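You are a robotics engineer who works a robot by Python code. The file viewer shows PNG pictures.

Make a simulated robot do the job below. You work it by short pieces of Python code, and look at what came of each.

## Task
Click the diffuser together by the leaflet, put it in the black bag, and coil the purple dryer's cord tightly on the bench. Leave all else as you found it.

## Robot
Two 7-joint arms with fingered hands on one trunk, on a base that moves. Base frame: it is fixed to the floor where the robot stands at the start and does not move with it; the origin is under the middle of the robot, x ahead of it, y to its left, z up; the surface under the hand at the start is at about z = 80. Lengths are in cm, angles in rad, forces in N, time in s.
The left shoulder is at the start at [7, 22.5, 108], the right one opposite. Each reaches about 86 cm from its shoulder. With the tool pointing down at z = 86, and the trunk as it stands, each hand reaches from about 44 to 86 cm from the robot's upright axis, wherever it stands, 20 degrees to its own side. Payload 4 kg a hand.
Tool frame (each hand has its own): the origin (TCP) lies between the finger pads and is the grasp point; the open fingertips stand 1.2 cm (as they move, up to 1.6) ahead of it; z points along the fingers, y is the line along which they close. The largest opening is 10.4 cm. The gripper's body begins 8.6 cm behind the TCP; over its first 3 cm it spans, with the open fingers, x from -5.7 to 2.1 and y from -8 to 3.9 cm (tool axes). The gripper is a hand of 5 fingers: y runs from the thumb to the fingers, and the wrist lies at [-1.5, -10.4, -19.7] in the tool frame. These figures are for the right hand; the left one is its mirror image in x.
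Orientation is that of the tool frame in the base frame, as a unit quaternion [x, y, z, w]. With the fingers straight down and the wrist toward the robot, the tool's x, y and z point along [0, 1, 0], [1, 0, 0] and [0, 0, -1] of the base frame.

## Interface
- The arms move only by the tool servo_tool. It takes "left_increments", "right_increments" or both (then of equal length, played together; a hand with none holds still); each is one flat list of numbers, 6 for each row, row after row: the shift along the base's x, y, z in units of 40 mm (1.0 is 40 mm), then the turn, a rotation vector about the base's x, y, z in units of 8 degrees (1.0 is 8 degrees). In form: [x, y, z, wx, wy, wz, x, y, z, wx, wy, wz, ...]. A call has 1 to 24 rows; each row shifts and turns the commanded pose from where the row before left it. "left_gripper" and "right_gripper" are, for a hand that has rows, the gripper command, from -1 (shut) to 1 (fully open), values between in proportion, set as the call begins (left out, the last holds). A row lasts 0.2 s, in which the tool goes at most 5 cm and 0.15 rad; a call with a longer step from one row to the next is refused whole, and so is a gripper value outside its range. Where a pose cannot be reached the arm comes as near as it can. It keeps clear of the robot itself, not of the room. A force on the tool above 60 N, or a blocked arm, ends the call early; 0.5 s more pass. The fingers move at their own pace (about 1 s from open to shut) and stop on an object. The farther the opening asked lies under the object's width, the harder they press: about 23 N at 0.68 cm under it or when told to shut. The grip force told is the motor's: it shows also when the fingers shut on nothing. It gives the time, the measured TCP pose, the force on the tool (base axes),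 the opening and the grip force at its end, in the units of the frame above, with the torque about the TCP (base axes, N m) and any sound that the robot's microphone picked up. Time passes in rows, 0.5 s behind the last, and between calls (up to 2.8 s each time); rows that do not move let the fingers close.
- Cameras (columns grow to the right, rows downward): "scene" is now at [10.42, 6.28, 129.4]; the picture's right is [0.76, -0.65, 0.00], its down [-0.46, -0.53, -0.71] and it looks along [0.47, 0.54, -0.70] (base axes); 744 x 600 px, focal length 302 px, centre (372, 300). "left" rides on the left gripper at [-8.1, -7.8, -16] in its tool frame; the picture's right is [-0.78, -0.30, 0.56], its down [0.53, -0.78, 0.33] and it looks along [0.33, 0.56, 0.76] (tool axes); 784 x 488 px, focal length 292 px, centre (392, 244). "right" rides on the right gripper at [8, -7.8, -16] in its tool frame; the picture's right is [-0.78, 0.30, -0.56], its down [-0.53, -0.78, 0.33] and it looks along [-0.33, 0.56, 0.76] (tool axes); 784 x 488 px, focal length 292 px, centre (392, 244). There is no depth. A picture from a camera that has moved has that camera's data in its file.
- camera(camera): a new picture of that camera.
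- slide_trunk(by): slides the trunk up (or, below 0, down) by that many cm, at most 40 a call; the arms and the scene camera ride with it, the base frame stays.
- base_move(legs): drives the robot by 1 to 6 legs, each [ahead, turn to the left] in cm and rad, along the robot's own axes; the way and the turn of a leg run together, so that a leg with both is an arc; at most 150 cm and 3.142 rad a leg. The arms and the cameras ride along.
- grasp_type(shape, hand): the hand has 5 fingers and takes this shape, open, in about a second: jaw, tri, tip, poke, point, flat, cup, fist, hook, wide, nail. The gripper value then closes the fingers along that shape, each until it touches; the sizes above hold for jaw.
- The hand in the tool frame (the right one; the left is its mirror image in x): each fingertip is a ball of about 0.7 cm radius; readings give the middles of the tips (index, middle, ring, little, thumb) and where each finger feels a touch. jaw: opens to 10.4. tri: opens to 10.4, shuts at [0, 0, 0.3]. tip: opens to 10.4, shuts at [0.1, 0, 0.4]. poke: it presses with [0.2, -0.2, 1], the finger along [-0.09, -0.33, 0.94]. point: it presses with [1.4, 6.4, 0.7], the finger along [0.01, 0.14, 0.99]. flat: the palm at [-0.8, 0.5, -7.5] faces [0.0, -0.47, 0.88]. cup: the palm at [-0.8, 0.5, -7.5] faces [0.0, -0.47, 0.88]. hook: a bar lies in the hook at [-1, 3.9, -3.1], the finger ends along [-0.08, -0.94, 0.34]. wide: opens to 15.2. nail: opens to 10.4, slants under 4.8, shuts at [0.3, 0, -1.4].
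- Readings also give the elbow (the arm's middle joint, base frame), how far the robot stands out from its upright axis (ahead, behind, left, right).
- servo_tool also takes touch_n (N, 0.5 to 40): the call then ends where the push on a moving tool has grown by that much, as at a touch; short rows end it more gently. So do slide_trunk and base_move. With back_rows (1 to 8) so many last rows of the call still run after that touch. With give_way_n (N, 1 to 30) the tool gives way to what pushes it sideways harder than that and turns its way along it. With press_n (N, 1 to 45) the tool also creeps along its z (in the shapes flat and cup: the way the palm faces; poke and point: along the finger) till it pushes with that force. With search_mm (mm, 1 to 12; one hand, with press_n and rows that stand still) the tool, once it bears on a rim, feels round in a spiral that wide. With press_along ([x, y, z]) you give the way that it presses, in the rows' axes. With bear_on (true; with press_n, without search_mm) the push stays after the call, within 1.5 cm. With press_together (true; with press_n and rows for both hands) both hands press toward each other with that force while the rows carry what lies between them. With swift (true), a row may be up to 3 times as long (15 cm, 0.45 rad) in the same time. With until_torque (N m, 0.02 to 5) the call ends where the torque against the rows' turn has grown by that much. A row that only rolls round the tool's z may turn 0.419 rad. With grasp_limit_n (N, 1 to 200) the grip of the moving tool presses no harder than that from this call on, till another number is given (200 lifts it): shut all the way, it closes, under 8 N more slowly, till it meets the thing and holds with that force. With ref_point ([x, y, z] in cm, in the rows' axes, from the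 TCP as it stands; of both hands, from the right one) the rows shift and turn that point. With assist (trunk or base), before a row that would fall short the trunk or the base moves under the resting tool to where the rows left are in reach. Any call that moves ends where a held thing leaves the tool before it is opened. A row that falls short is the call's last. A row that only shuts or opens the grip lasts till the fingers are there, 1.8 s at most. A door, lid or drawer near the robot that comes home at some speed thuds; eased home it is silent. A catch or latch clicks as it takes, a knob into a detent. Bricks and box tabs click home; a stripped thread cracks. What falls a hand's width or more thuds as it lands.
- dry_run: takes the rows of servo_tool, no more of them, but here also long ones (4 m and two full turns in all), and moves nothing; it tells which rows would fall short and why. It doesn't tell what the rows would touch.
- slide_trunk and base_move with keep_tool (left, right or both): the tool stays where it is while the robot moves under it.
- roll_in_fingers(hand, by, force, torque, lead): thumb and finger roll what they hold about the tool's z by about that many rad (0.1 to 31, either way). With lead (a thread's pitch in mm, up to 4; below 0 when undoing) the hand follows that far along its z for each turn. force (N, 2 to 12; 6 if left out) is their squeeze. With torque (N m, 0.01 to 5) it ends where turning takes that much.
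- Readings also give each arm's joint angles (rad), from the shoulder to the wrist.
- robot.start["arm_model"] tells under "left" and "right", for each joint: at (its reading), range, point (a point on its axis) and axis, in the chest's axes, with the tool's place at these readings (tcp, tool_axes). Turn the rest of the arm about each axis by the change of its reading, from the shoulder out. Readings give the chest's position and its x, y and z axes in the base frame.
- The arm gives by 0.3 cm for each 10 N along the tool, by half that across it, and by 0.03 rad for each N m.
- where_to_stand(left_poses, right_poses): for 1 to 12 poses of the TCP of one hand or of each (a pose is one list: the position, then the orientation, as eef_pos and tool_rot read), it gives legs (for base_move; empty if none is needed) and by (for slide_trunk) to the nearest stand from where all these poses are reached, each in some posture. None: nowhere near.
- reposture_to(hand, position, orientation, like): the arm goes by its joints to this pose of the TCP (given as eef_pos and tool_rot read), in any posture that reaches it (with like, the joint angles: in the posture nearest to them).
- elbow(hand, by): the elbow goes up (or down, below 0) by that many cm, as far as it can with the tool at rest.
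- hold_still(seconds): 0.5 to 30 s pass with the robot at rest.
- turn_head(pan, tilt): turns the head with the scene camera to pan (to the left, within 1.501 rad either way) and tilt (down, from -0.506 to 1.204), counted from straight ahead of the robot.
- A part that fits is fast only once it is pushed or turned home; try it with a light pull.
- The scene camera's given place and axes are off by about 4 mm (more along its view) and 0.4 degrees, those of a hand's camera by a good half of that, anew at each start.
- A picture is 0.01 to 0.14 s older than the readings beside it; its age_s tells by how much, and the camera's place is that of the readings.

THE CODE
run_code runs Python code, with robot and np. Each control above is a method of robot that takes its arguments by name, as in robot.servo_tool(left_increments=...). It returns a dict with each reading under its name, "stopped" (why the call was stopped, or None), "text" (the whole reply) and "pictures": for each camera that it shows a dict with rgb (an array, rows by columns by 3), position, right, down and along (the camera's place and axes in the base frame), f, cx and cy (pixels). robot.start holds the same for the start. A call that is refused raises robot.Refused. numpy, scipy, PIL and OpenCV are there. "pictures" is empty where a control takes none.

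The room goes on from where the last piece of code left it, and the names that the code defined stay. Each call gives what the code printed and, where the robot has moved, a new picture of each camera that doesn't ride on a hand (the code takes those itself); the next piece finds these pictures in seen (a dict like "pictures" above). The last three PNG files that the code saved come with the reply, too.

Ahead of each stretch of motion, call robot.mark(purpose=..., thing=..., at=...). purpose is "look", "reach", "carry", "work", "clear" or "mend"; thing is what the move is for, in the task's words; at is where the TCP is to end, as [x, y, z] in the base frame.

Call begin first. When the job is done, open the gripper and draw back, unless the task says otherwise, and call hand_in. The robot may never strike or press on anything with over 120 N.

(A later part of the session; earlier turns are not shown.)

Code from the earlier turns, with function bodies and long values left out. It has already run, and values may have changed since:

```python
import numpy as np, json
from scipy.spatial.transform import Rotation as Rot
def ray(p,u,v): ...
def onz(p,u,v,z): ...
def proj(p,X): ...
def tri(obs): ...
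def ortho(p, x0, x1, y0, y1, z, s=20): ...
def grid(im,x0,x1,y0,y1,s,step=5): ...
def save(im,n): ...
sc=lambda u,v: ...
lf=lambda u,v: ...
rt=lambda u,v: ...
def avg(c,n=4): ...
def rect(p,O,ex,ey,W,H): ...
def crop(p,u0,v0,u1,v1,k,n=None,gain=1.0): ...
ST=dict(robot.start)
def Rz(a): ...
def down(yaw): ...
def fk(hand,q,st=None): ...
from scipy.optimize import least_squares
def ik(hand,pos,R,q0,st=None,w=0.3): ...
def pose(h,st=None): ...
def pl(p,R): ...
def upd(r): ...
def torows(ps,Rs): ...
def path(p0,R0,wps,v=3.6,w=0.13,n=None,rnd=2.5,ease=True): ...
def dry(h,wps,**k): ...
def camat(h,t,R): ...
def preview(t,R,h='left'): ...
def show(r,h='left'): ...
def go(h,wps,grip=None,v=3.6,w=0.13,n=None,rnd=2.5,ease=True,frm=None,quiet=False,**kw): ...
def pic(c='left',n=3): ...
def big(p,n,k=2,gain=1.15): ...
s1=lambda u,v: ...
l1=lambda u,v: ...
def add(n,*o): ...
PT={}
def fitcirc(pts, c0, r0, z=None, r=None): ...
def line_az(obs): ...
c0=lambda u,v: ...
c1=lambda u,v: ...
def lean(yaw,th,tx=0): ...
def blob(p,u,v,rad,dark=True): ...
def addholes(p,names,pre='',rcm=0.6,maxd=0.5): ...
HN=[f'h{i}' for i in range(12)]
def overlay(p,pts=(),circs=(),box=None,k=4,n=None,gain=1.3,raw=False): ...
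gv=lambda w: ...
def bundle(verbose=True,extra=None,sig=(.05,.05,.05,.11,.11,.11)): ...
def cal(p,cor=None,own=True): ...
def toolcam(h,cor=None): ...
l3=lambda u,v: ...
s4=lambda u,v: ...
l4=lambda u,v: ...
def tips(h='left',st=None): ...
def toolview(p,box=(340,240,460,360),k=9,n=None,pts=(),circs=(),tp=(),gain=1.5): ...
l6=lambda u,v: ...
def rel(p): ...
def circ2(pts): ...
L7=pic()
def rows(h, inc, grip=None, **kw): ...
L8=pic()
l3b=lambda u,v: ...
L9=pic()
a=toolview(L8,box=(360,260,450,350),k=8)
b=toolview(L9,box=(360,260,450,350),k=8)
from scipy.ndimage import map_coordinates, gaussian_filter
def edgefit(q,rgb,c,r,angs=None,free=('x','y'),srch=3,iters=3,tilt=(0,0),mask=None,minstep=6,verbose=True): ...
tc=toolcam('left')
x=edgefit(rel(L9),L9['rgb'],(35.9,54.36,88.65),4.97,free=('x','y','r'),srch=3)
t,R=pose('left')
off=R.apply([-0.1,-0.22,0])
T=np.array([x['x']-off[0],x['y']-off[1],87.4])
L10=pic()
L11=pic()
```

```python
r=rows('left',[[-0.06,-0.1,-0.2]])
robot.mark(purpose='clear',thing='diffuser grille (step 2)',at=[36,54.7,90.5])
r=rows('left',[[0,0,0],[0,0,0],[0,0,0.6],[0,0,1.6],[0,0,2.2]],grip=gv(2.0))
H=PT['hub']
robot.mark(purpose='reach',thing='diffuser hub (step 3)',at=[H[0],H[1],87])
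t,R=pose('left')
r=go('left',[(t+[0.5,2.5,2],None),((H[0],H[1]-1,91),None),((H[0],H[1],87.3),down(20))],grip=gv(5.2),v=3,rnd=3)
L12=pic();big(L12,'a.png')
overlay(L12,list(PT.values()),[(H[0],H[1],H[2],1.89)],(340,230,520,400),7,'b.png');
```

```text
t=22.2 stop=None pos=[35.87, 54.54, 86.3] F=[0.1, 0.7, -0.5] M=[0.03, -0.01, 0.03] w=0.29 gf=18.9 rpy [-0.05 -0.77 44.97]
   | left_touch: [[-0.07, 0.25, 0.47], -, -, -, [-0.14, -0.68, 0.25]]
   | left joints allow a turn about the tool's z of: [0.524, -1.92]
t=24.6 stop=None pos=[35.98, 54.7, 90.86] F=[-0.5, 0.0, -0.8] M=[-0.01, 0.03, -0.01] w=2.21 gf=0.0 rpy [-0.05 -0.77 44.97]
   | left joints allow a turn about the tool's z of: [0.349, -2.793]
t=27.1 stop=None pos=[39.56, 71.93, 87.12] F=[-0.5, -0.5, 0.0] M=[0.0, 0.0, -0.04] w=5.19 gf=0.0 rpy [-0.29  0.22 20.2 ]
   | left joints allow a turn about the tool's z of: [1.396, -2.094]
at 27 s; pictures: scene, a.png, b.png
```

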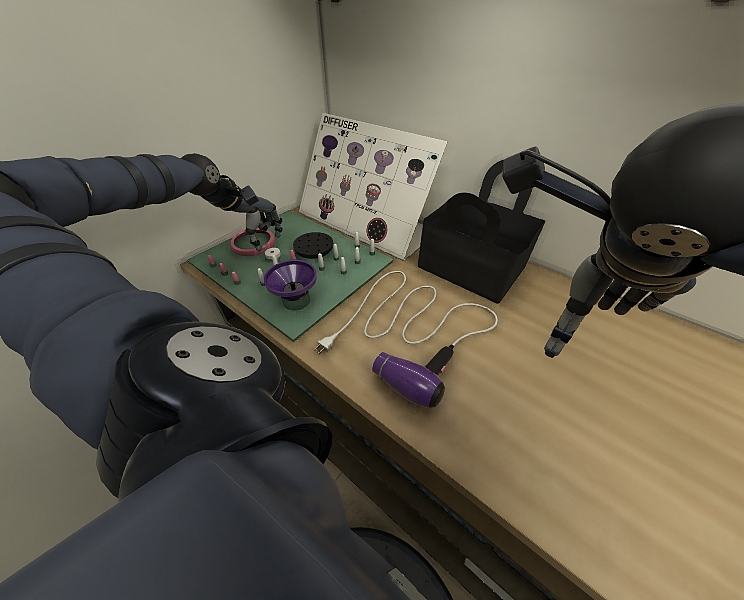

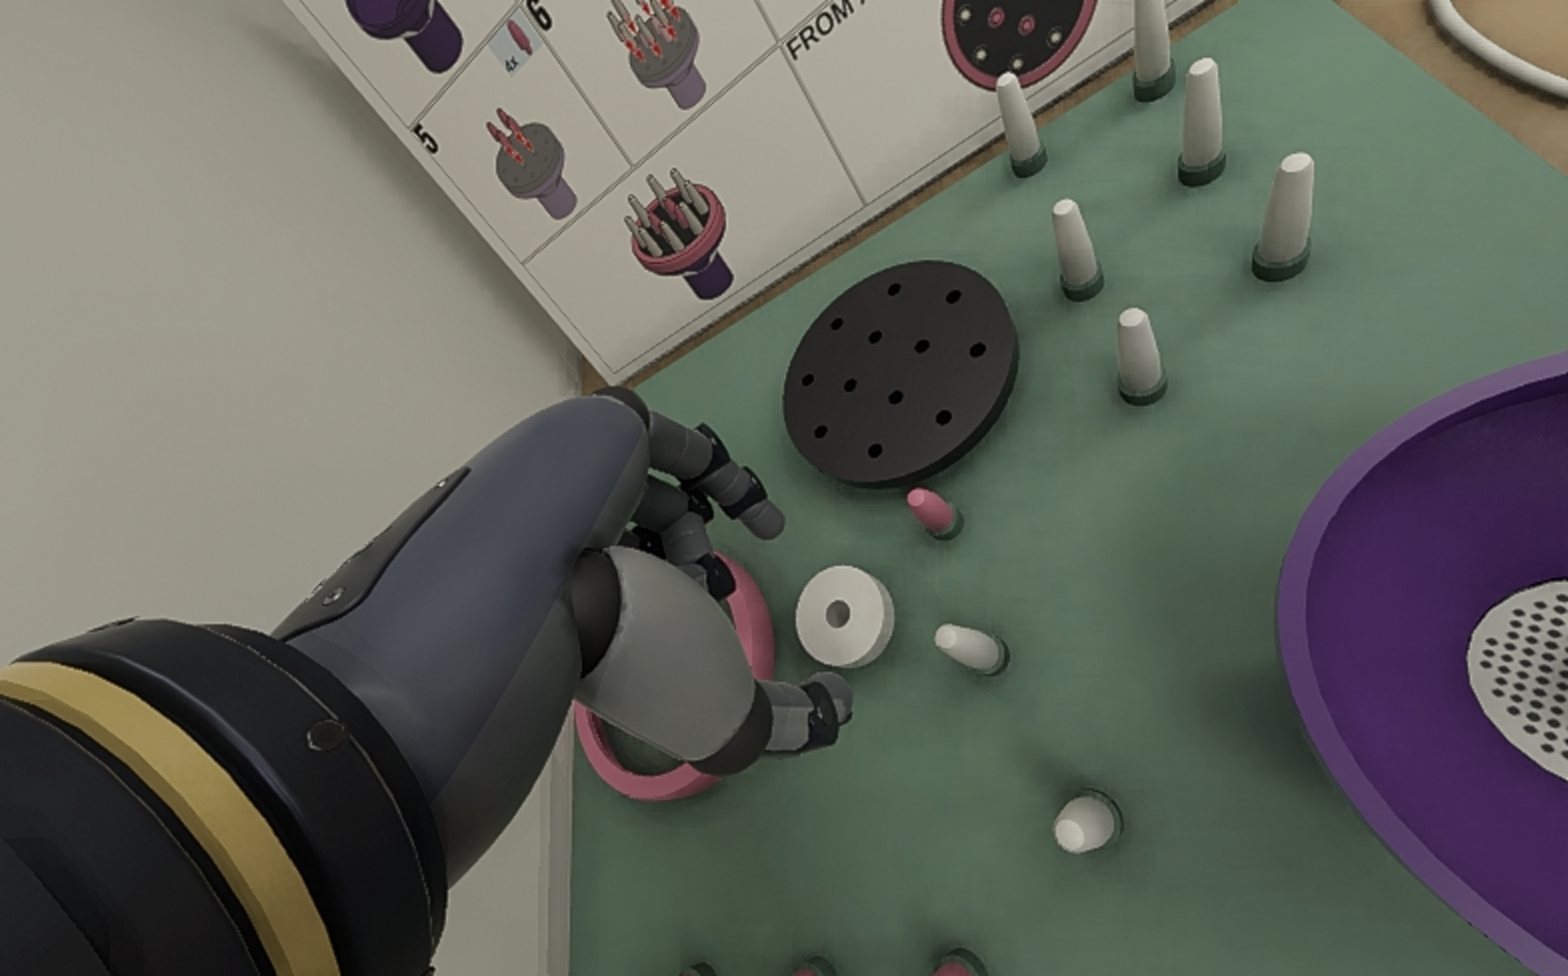

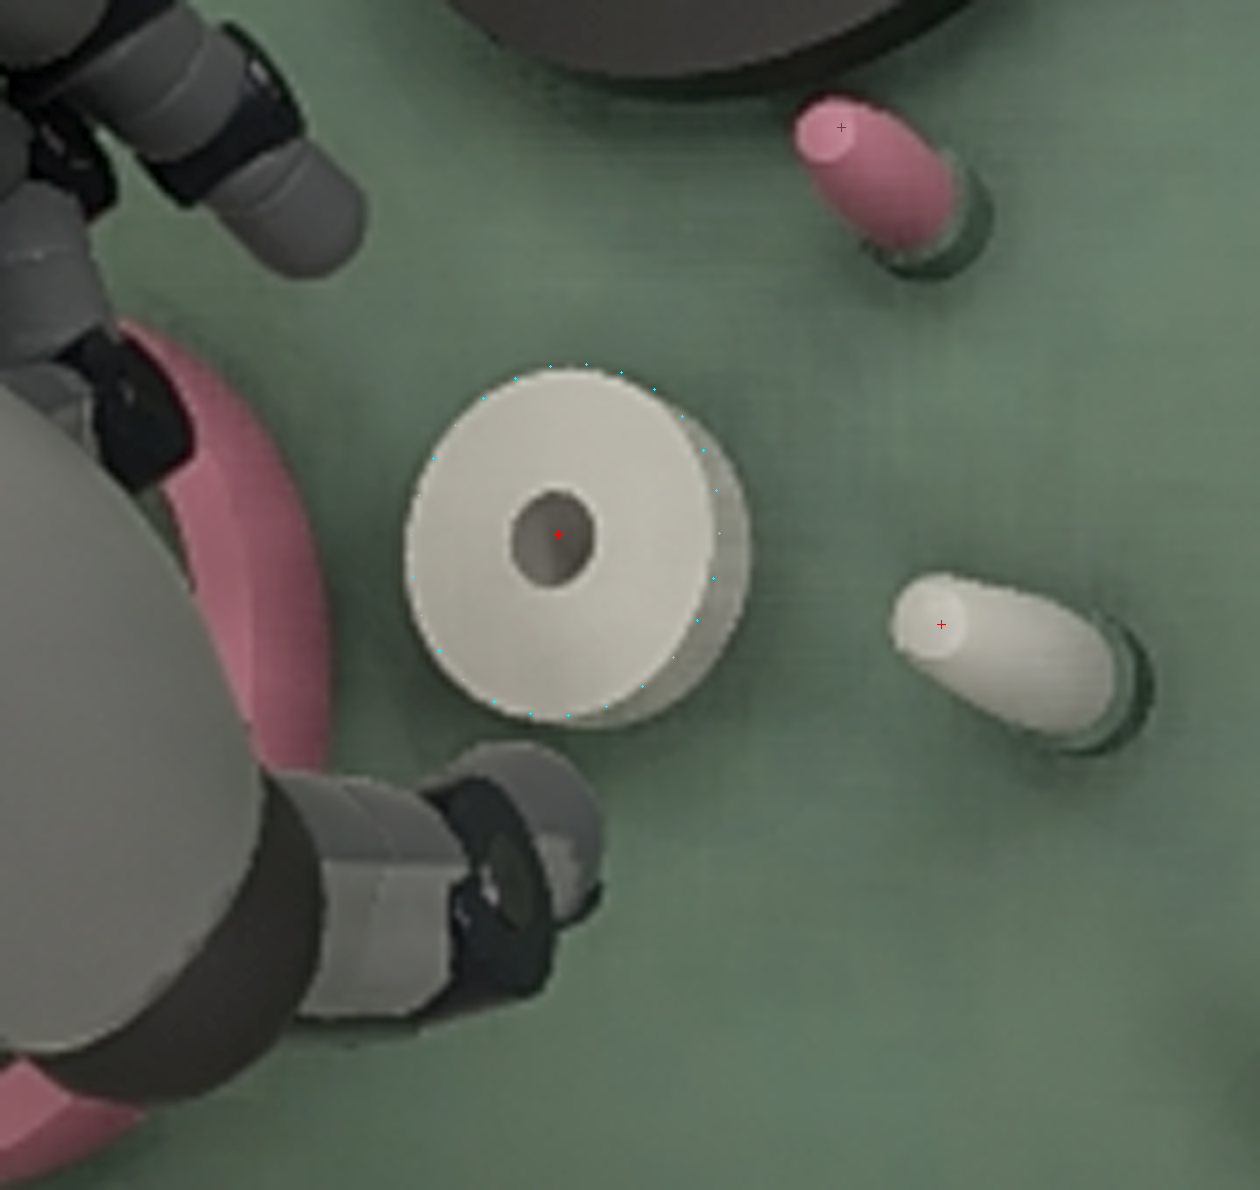

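```python
addholes(L12,HN)
l12=lambda u,v:(L12,340+u/7,230+v/7)
add('hub',l12(553,539));add('p4',l12(826,133));add('w2',l12(929,621))
for k,uv in dict(w1=(1070,835),w3=(1133,318),w4=(1065,207),w5=(1298,162),w6=(1203,66),w7=(1007,79)).items(): add(k,(L12,uv[0]/2,uv[1]/2))
bundle(False)
for k in PT:
    if k[0] in 'wp' or k in('hub','h0'): print(k,PT[k])
x=edgefit(rel(L12),L12['rgb'],PT['hub'],1.89,free=('x','y','r'))
t,R=pose('left');R=down(20)
G=np.array([x['x'],x['y'],PT['hub'][2]-0.05])-R.apply([-0.03,-0.1,0])
robot.mark(purpose='reach',thing='diffuser hub (step 3)',at=list(G))
r=go('left',[(G,R)],v=1.2)
L13=pic();toolview(L13,(340,230,480,370),8,'a.png',tp=[(0,-.1,.05)]);print(r['left_fingertips'])
edgefit(toolcam('left'),L13['rgb'],(0,-.1,0),x['r'],free=('x','y','z'),srch=4)
```

```text
[('h0', [-0.7, 0.3]), ('h1', [-0.9, 0.3]), ('h2', [-1.2, 0.9]), ('h3', [-1.1, 0.3]), ('h4', [-1.4, 0.3]), ('h5', [-1.3, 0.1]), ('h6', [-1.1, -0.0]), ('h7', [-0.9, 0.1]), ('h8', [-1.0, 0.3]), ('h9', [-1.0, 0.3]), ('h10', [-1.0, 0.3]), ('h11', [-1.1, 0.1])]
{'scene': array([-0.19,  0.01, -1.02, -0.27,  0.3 ,  0.44]), 'left': array([-0.01, -0.06, -0.41,  0.12,  0.31,  0.09]), 'right': array([-0.  , -0.01,  0.37,  0.06,  0.01, -0.01])}
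D [0.06 0.04 0.06 0.08 0.08 0.09]
tool obs [[0.0, 0.4]]
w1 [32.95 64.77 85.68]
w2 [37.99 67.27 85.68]
w3 [46.9  60.26 85.68]
w4 [52.21 61.15 85.68]
w5 [50.17 55.33 85.69]
w6 [55.51 56.25 85.69]
w7 [59.98 61.84 85.68]
w8 [60.87 56.55 85.68]
p1 [26.47 80.02 84.35]
p2 [27.39 74.74 84.34]
p3 [28.26 69.41 84.34]
p4 [43.29 68.13 84.34]
hub [39.66 71.98 83.66]
h0 [51.38 73.44 82.77]
{'x': 39.642, 'y': 72.041, 'z': 83.656, 'r': 1.889, 'tx': 0.0, 'ty': 0.0} n 72 inl 71 med 0.04
t=28.5 stop=None pos=[39.82, 72.17, 83.65] F=[0.2, 0.6, -0.2] M=[0.03, 0.02, 0.01] w=5.19 gf=0.0 rpy [ 0.25  0.04 19.63]
   | left joints allow a turn about the tool's z of: [1.396, -0.175]
[[-0.04, 3.29, 0.4], [0.91, -0.39, -4.7], [2.51, -0.72, -5.62], [3.72, -0.84, -6.2], [0.02, -3.44, 0.27]]
{'x': -0.058, 'y': -0.205, 'z': -0.016, 'r': 1.889, 'tx': 0.0, 'ty': 0.0} n 71 inl 69 med 0.03
at 29 s; pictures: scene, a.png
```

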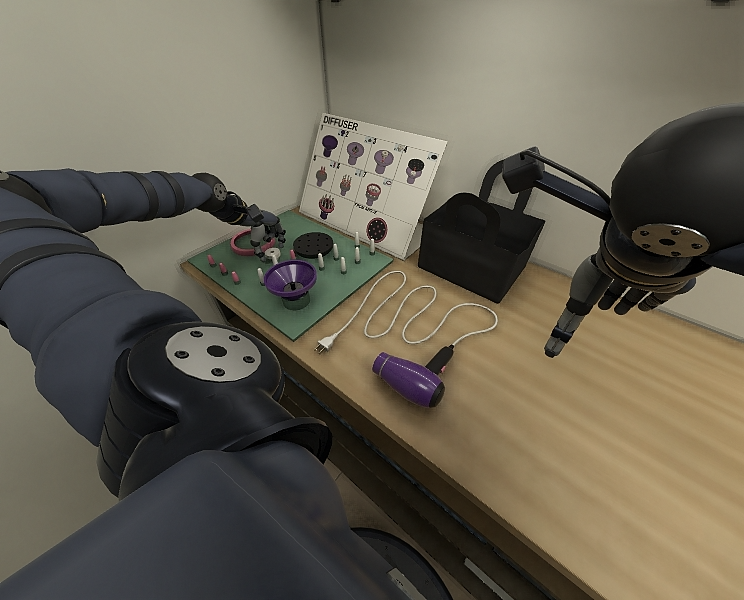

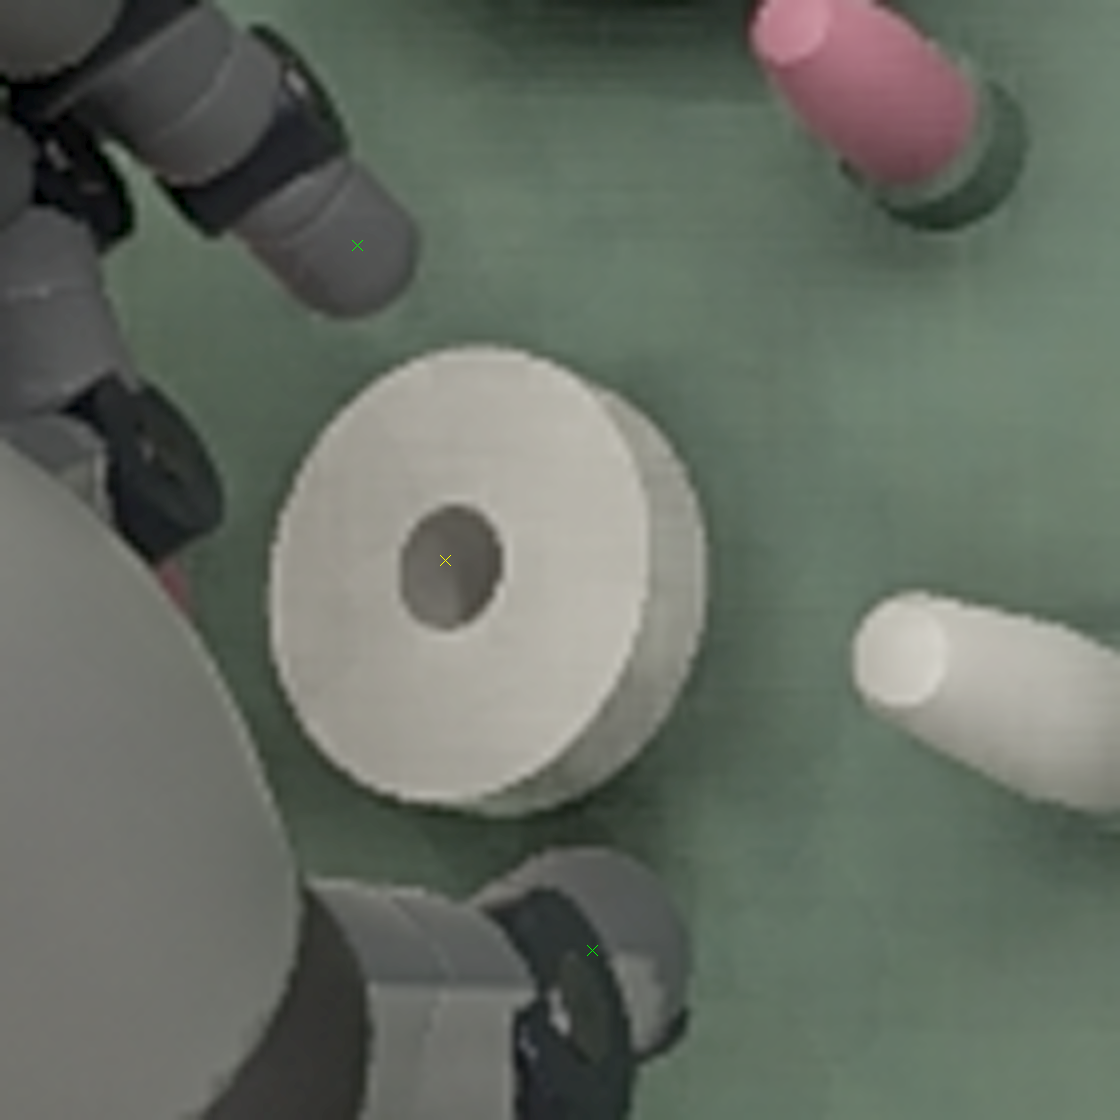

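```python
r=rows('left',[[0,0,-0.1],[0,0,0]],grip=-1,grasp_limit_n=16)
L14=pic()
xh=edgefit(toolcam('left'),L14['rgb'],(-.05,-.2,-0.1),1.889,free=('x','y','z','tx','ty'),srch=4)
if 3.2<r['left_gripper_width']<4.0:
    t,R=pose('left');R=down(20)
    T=np.r_[np.array([35.88,54.45])-R.apply([xh['x'],xh['y'],0])[:2],91.3]
    robot.mark(purpose='carry',thing='diffuser hub (step 3)',at=list(T))
    r=go('left',[(t+[0,0,9.5],None),(T+[0,0,2.2],None),(T,R)],v=3,rnd=3)
    L15=pic();toolview(L15,(320,210,500,420),6,'a.png');
    xh=edgefit(toolcam('left'),L15['rgb'],(-.05,-.2,-0.1),1.889,free=('x','y','z','tx','ty'),srch=4)
    x=edgefit(rel(L15),L15['rgb'],(35.9,54.46,88.68),5.11,free=('x','y','z'),srch=3)
```

```text
t=29.4 stop=None pos=[39.84, 72.21, 83.48] F=[-0.9, 0.3, -0.7] M=[-0.03, -0.02, 0.02] w=3.66 gf=1.0 rpy [ 0.25  0.04 19.63]
   | left_touch: [[0.05, 1.7, 0.44], -, -, -, [-0.02, -1.94, 0.26]]
   | left joints allow a turn about the tool's z of: [1.396, -0.175]
{'x': -0.084, 'y': -0.233, 'z': -0.187, 'r': 1.889, 'tx': 0.607, 'ty': -0.449} n 71 inl 67 med 0.1
t=32.3 stop=None pos=[36.17, 54.52, 91.33] F=[-0.4, 0.4, -0.2] M=[0.02, 0.01, -0.04] w=2.97 gf=15.9 rpy [ 0.09  0.07 19.95]
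   | left_touch: [[-0.12, 1.86, 0.39], -, -, -, [-0.02, -1.94, 0.37]]
   | left joints allow a turn about the tool's z of: [0.0, 0.0]
{'x': -0.064, 'y': -0.126, 'z': -0.057, 'r': 1.889, 'tx': 1.157, 'ty': 0.738} n 64 inl 55 med 0.19
{'x': 35.814, 'y': 54.491, 'z': 88.612, 'r': 5.11, 'tx': 0.0, 'ty': 0.0} n 59 inl 58 med 0.05
at 32 s; pictures: scene, a.png
```

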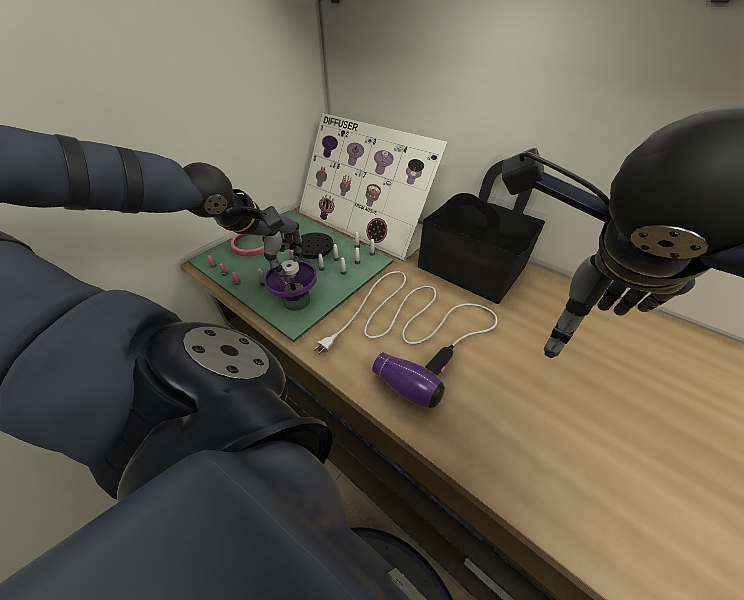

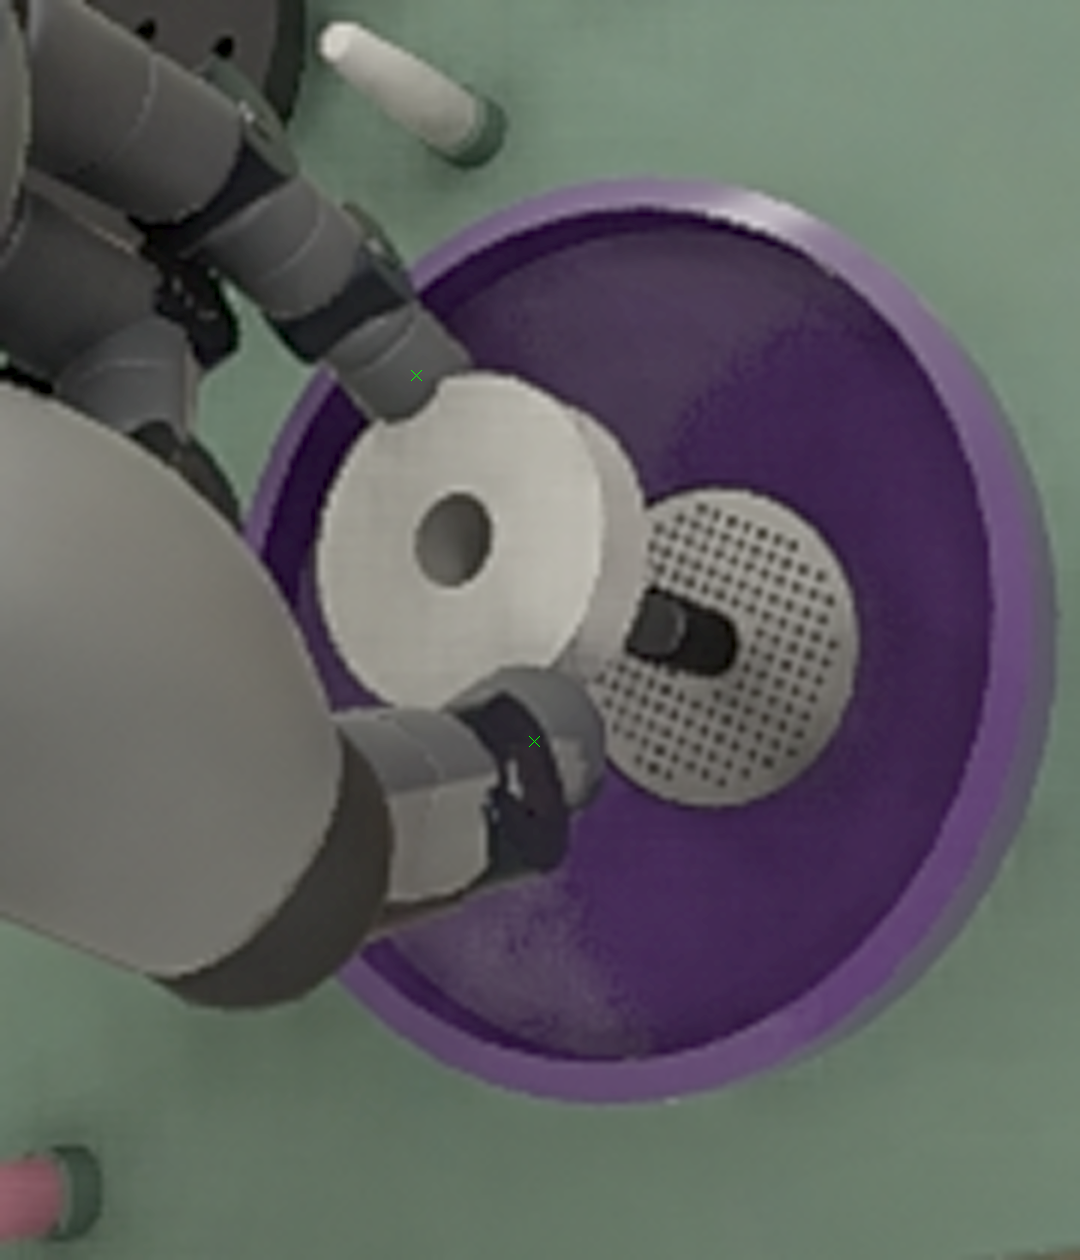

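```python
print(ST['left_joint angles'])
q=rel(L15)
xg=edgefit(q,L15['rgb'],(35.85,54.45,84.6),2.1,angs=np.r_[-170:50:4],free=('x','y','r'),srch=4)
print('stem top',onz(q,320+655/6,210+625/6,86.55))
t,R=pose('left')
T=np.r_[np.array([35.83,54.47])-R.apply([-0.08,-0.15,0])[:2],89.8];print(T)
```

```text
[0.796, 2.361, -1.178, 2.208, 1.618, -0.497, 0.431]
{'x': 35.86, 'y': 54.584, 'z': 84.6, 'r': 2.169, 'tx': 0.0, 'ty': 0.0} n 50 inl 49 med 0.05
stem top [35.81 54.44 86.55]
[35.94 54.6  89.8 ]
at 32 s; pictures: none, as the robot has not moved
```

```python
robot.mark(purpose='work',thing='diffuser hub (step 3)',at=[T[0],T[1],87.3])
r=go('left',[(T,R)],v=0.8)
r=rows('left',[[0,0,0]]*8,press_n=14,search_mm=3)
L16=pic();toolview(L16,(320,210,500,420),6,'a.png');
```

```text
t=33.6 stop=None pos=[35.8, 54.49, 89.74] F=[-0.2, 0.5, -0.4] M=[-0.06, -0.02, 0.01] w=2.97 gf=16.3 rpy [ 0.09  0.07 19.79]
   | left_touch: [[-0.13, 1.8, 0.41], -, -, -, [-0.09, -1.89, 0.3]]
   | left joints allow a turn about the tool's z of: [0.0, 0.0]
t=36.9 stop=stopped in row 8 (left hand): it sank and bears again, or is held from two sides; the commanded pose is now the measured one pos=[35.94, 54.38, 87.37] F=[-1.3, -0.6, 4.3] M=[0.0, 0.0, -0.01] w=3.04 gf=15.6 rpy [-0.02 -0.57 19.95]
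   | left_mean force: [0.29, -0.12, 3.36]
   | left_touch: [[-0.12, 1.73, 0.37], -, -, -, [-0.14, -1.93, 0.31]]
   | right_mean force: [-0.24, 0.05, -0.15]
   | left joints allow a turn about the tool's z of: [0.0, -2.269]
   | the left tool went since the first touch: [0.08, -0.03, -0.14]
   | heard: snap
   | stopped in row 8 (left hand): it sank and bears again, or is held from two sides; the commanded pose is now the measured one
at 37 s; pictures: scene, a.png
```

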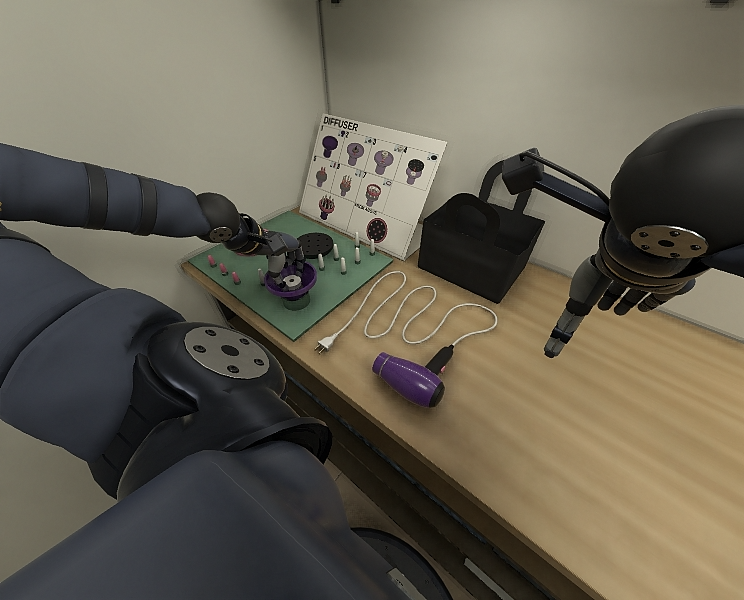

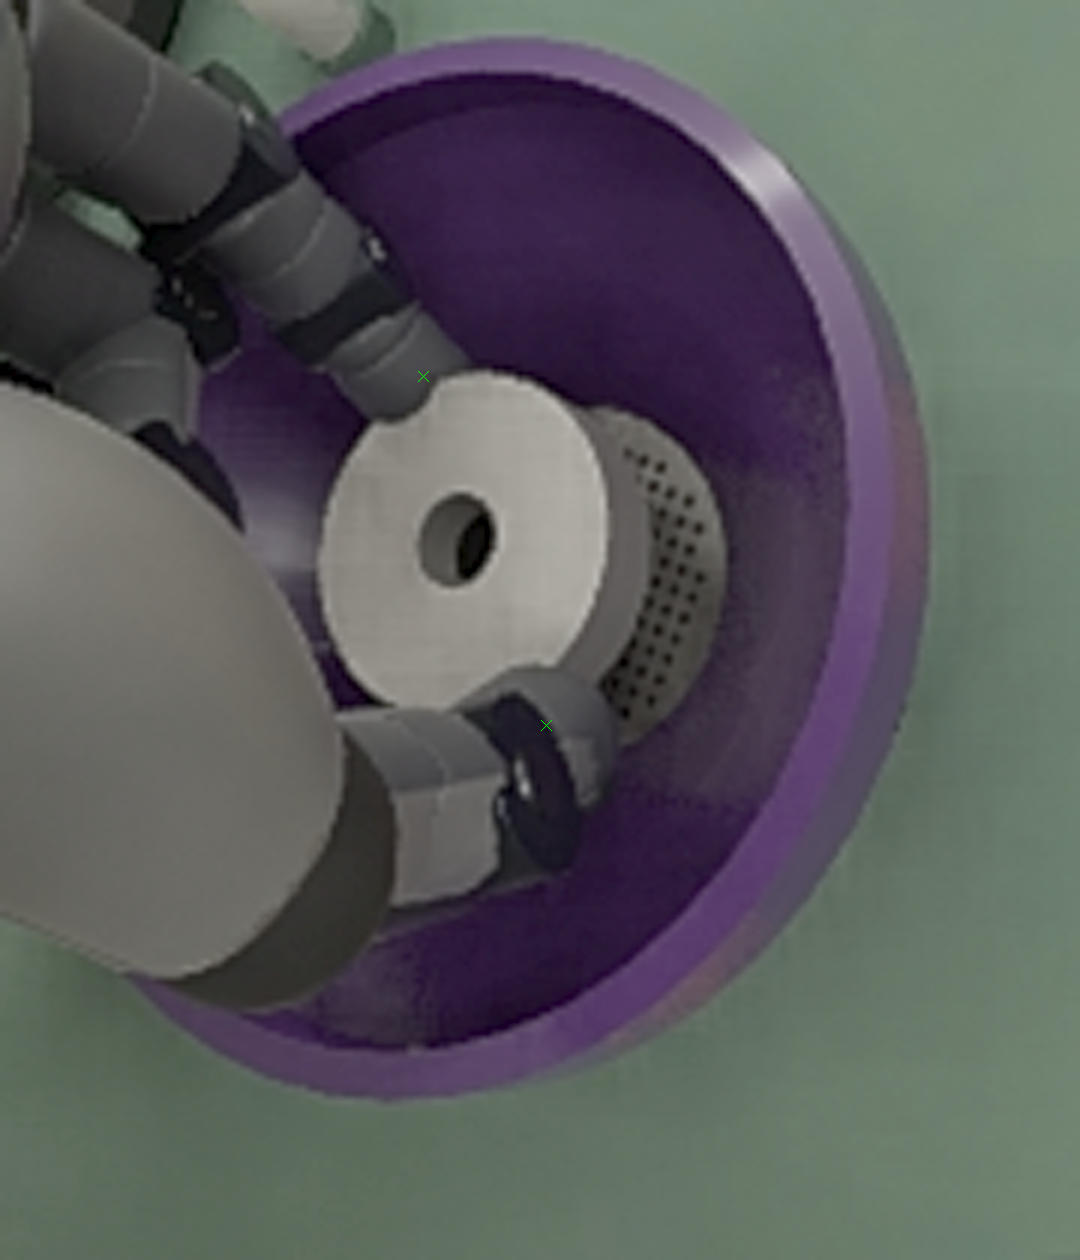

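```python
x0=edgefit(toolcam('left'),L16['rgb'],(0,-.1,-1.3),5.11,free=('x','y','z','tx','ty'),srch=4)
z0=ST['left_eef_pos'][2]
r=rows('left',[[0,0,0.3],[0,0,0.3],[0,0,0],[0,0,0],[0,0,0]],touch_n=9)
L17=pic()
x1=edgefit(toolcam('left'),L17['rgb'],(0,-.1,-1.3),5.11,free=('x','y','z','tx','ty'),srch=6,iters=5)
save(np.hstack([crop(p,320,200,500,420,4.3,None,1.6) for p in (L16,L17)]),'a.png')
```

```text
{'x': -0.061, 'y': -0.132, 'z': -1.377, 'r': 5.11, 'tx': 0.596, 'ty': 0.274} n 50 inl 47 med 0.07
t=38.0 stop=None pos=[36.0, 54.78, 87.55] F=[-0.5, -0.2, -1.1] M=[0.01, 0.03, -0.03] w=3.01 gf=15.4 rpy [ 0.01 -0.41 19.95]
   | left_mean force: [0.08, -0.28, -0.12]
   | left_touch: [[-0.09, 1.68, 0.41], -, -, -, [0.06, -1.88, 0.37]]
   | right_mean force: [0.07, -0.27, 0.14]
   | left joints allow a turn about the tool's z of: [0.0, 0.0]
{'x': 0.076, 'y': -0.099, 'z': -1.291, 'r': 5.11, 'tx': 0.862, 'ty': -1.81} n 46 inl 44 med 0.03
at 38 s; pictures: scene, a.png
```

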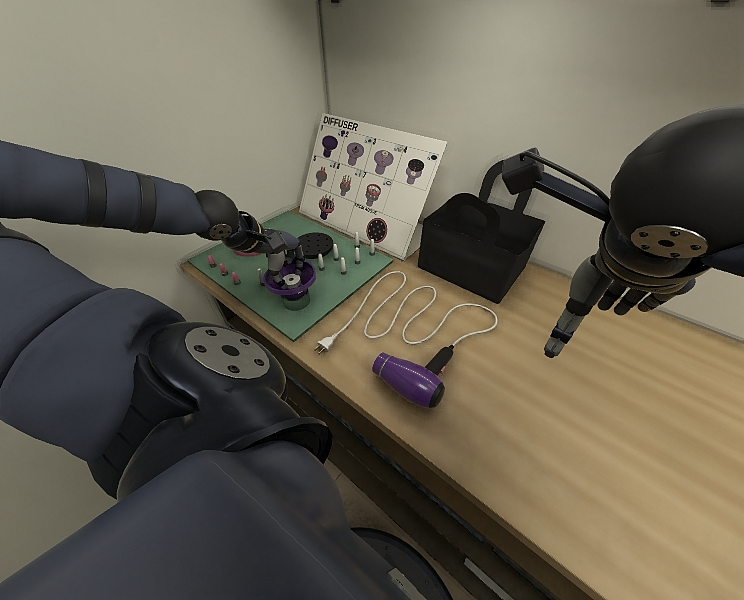

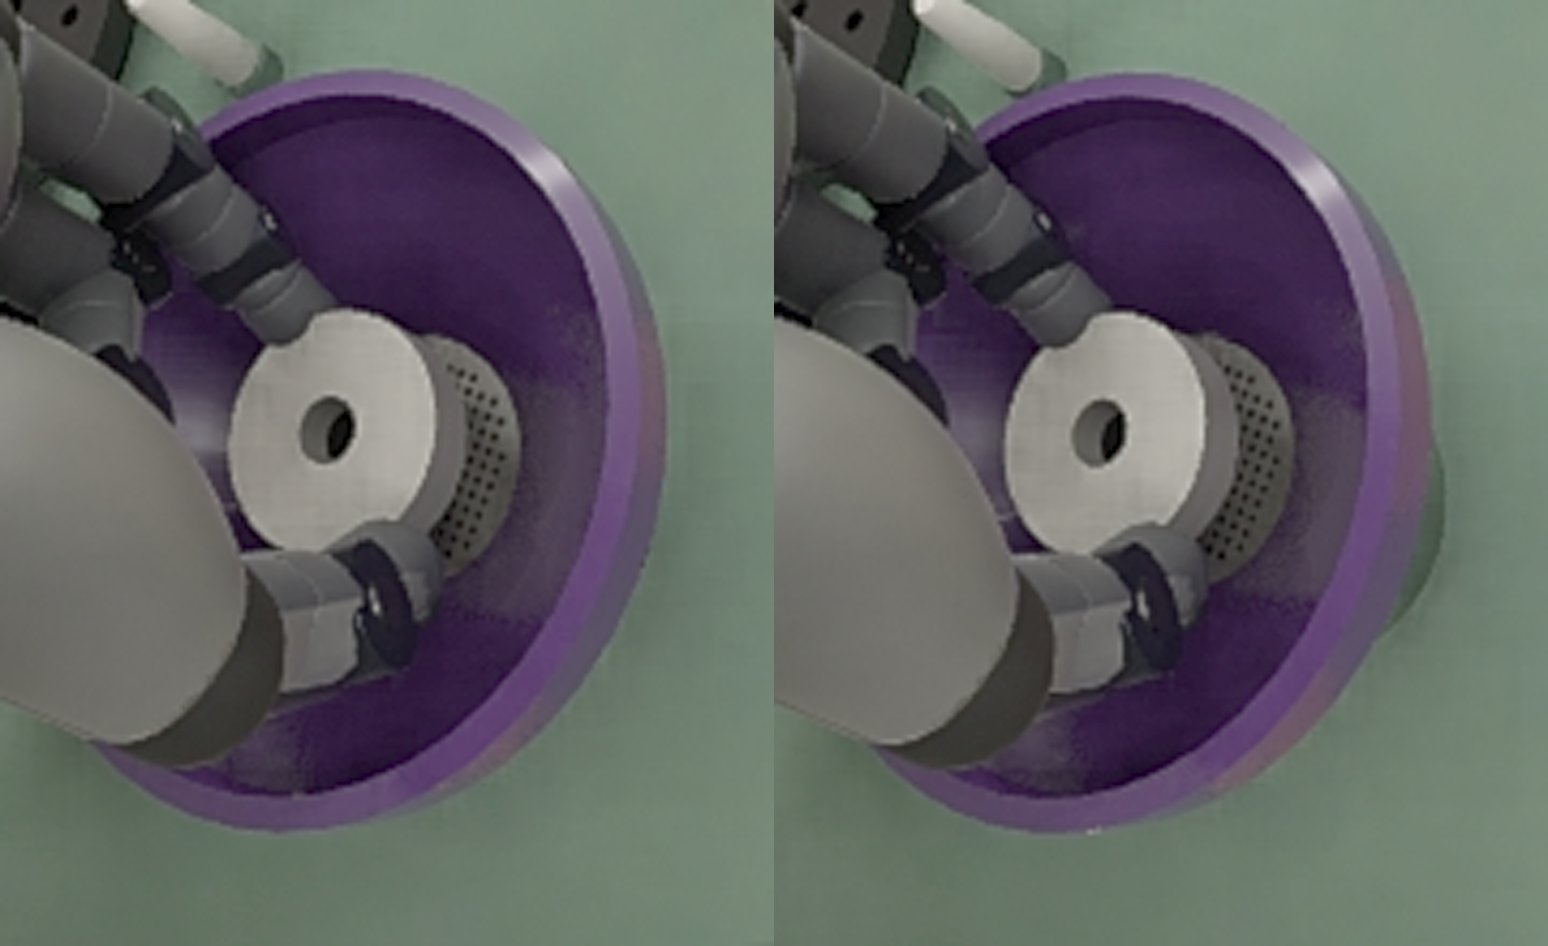

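```python
robot.mark(purpose='clear',thing='diffuser hub (step 3)',at=[36,54.6,91])
r=rows('left',[[-0.05,-0.15,-0.2],[0,0,0],[0,0,0],[0,0,0.6],[0,0,1.6],[0,0,2.2]],grip=gv(4.4))
PC=np.mean([PT[h] for h in HN],0);print(PC)
robot.mark(purpose='reach',thing='diffuser plate (step 4)',at=[PC[0],PC[1],90])
t,R=pose('left')
r=go('left',[(t+[1.5,1.5,1.5],None),((PC[0]-1,PC[1]-1,92.5),None),((PC[0],PC[1],90),down(42))],v=3.2,rnd=3)
r=upd(robot.grasp_type(shape='wide',hand='left'));show(r);print(r['left_fingertips'])
L18=pic();big(L18,'a.png',gain=1.4)
```

```text
t=39.7 stop=None pos=[35.9, 54.48, 91.78] F=[0.2, 0.7, -0.1] M=[-0.03, 0.03, 0.0] w=4.33 gf=0.0 rpy [ 0.08 -0.51 19.95]
   | left joints allow a turn about the tool's z of: [0.0, 0.0]
[50.56 69.43 82.76]
t=42.2 stop=None pos=[50.59, 69.54, 90.03] F=[-0.6, 0.0, -0.6] M=[0.0, 0.01, 0.02] w=4.33 gf=0.0 rpy [-0.1  -0.05 42.1 ]
   | left joints allow a turn about the tool's z of: [1.571, -1.396]
t=43.1 stop=None pos=[50.6, 69.55, 89.99] F=[0.4, 0.1, 0.2] M=[0.02, 0.01, -0.03] w=14.93 gf=0.1 rpy [-0.1  -0.05 42.1 ]
[[-0.63, 8.12, -1.39], [1.17, 8.21, -1.2], [2.81, 7.56, -1.16], [4.6, 7.01, -2.99], [0.04, -8.18, -1.32]]
at 43 s; pictures: scene, a.png
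```

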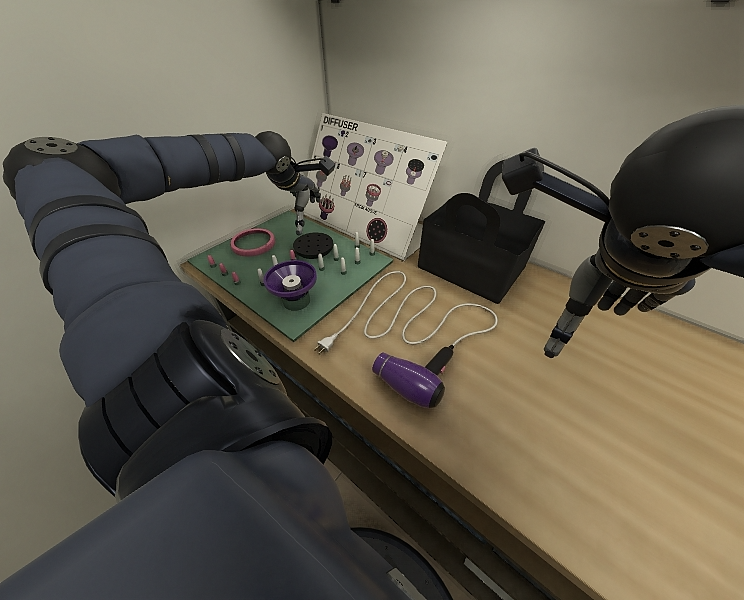

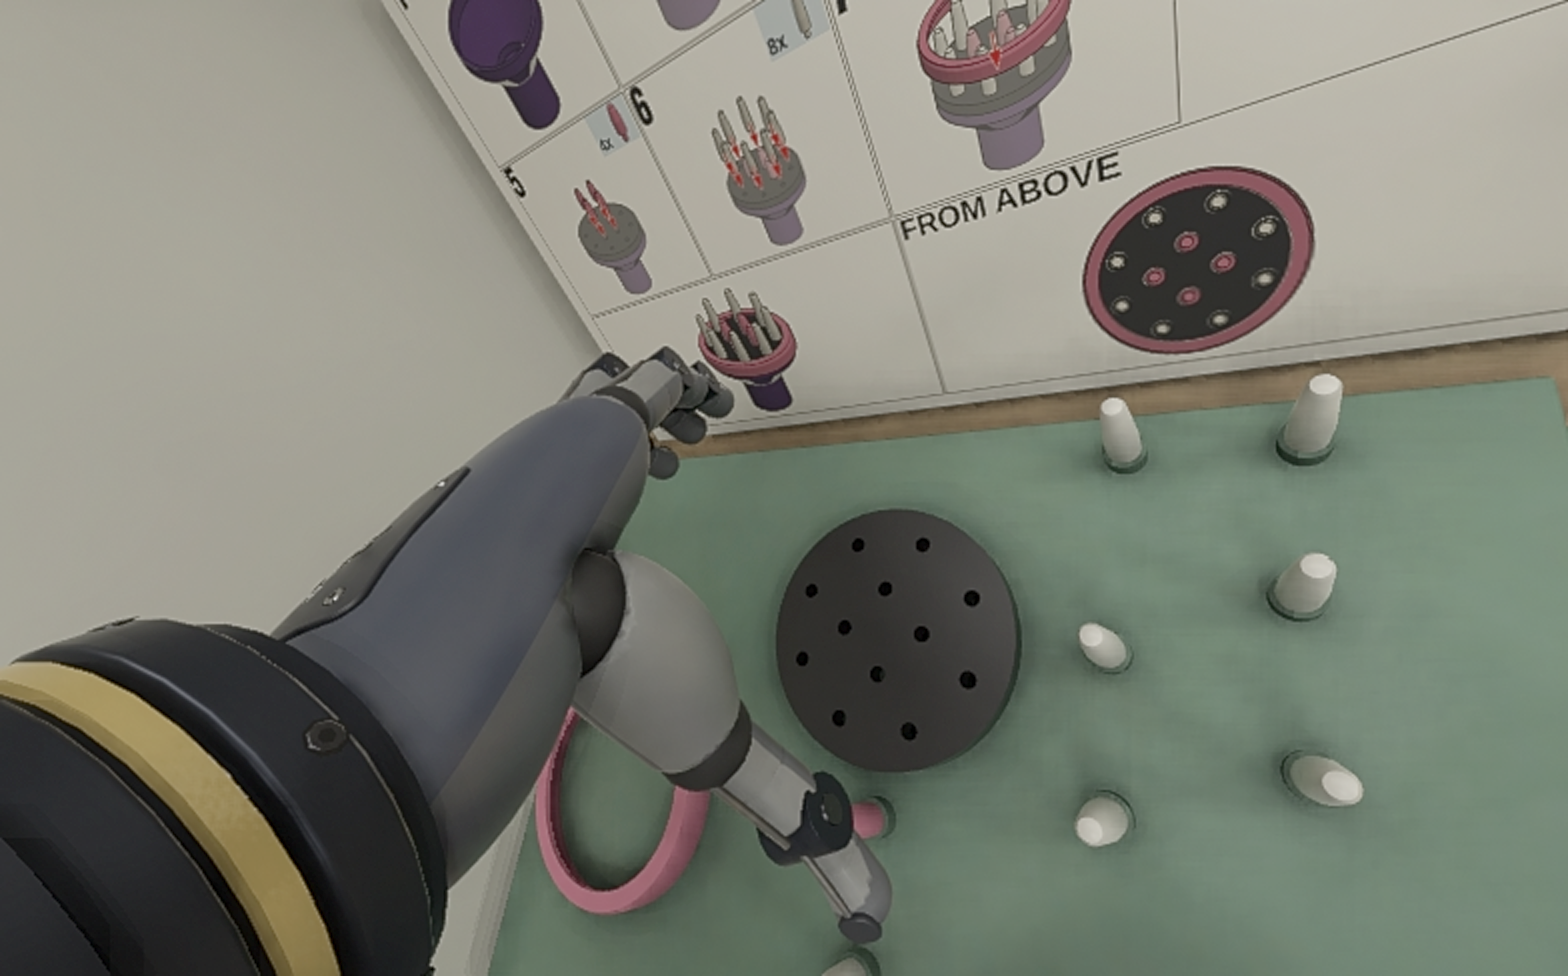

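```python
addholes(L18,HN)
for k,uv in dict(w3=(1091,831),w4=(1091,636),w5=(1343,789),w6=(1318,568),w7=(1114,408),w8=(1325,386)).items(): add(k,(L18,uv[0]/2,uv[1]/2))
bundle(False)
PC=np.mean([PT[h] for h in HN],0);print(PC)
x=edgefit(rel(L18),L18['rgb'],PC,5.41,angs=np.r_[-20:170:4],free=('x','y','r'))
gw=lambda w: float(np.clip(w/15.0*2-1,-1,1))
R=down(42);G=np.array([x['x'],x['y'],82.55])-R.apply([0.4,-0.05,0])
robot.mark(purpose='reach',thing='diffuser plate (step 4)',at=list(G))
r=go('left',[(G,R)],v=1.6,grip=gw(12.2));print(r['left_fingertips'])
L19=pic();toolview(L19,(280,160,560,450),4,'a.png');
```

```text
[('h0', [0.1, 0.7]), ('h1', [-0.0, 0.6]), ('h2', [-0.1, 0.9]), ('h3', [0.5, 0.6]), ('h4', [0.3, 0.9]), ('h5', [0.2, 1.0]), ('h6', [-0.1, 0.8]), ('h7', [-0.1, 0.9]), ('h8', [0.0, 0.8]), ('h9', [0.1, 0.6]), ('h10', [0.3, 0.7]), ('h11', [-0.2, 0.7])]
{'scene': array([-0.22, -0.01, -1.04, -0.27,  0.32,  0.45]), 'left': array([-0.01, -0.07, -0.44,  0.14,  0.31,  0.11]), 'right': array([0.01, 0.  , 0.34, 0.06, 0.01, 0.01])}
D [0.06 0.04 0.1  0.08 0.09 0.08]
tool obs [[0.0, 0.5]]
[50.55 69.4  82.8 ]
{'x': 50.497, 'y': 69.373, 'z': 82.804, 'r': 5.503, 'tx': 0.0, 'ty': 0.0} n 48 inl 48 med 0.01
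t=45.0 stop=None pos=[50.73, 68.89, 82.52] F=[0.3, 0.6, -0.1] M=[-0.01, 0.0, -0.02] w=12.27 gf=0.1 rpy [-0.1  -0.05 42.1 ]
   | left joints allow a turn about the tool's z of: [1.571, -2.094]
[[-0.56, 6.79, -0.29], [1.14, 6.87, -0.08], [2.69, 6.91, -0.58], [4.3, 6.61, -2.6], [0.0, -6.95, -0.46]]
at 45 s; pictures: scene, a.png
```

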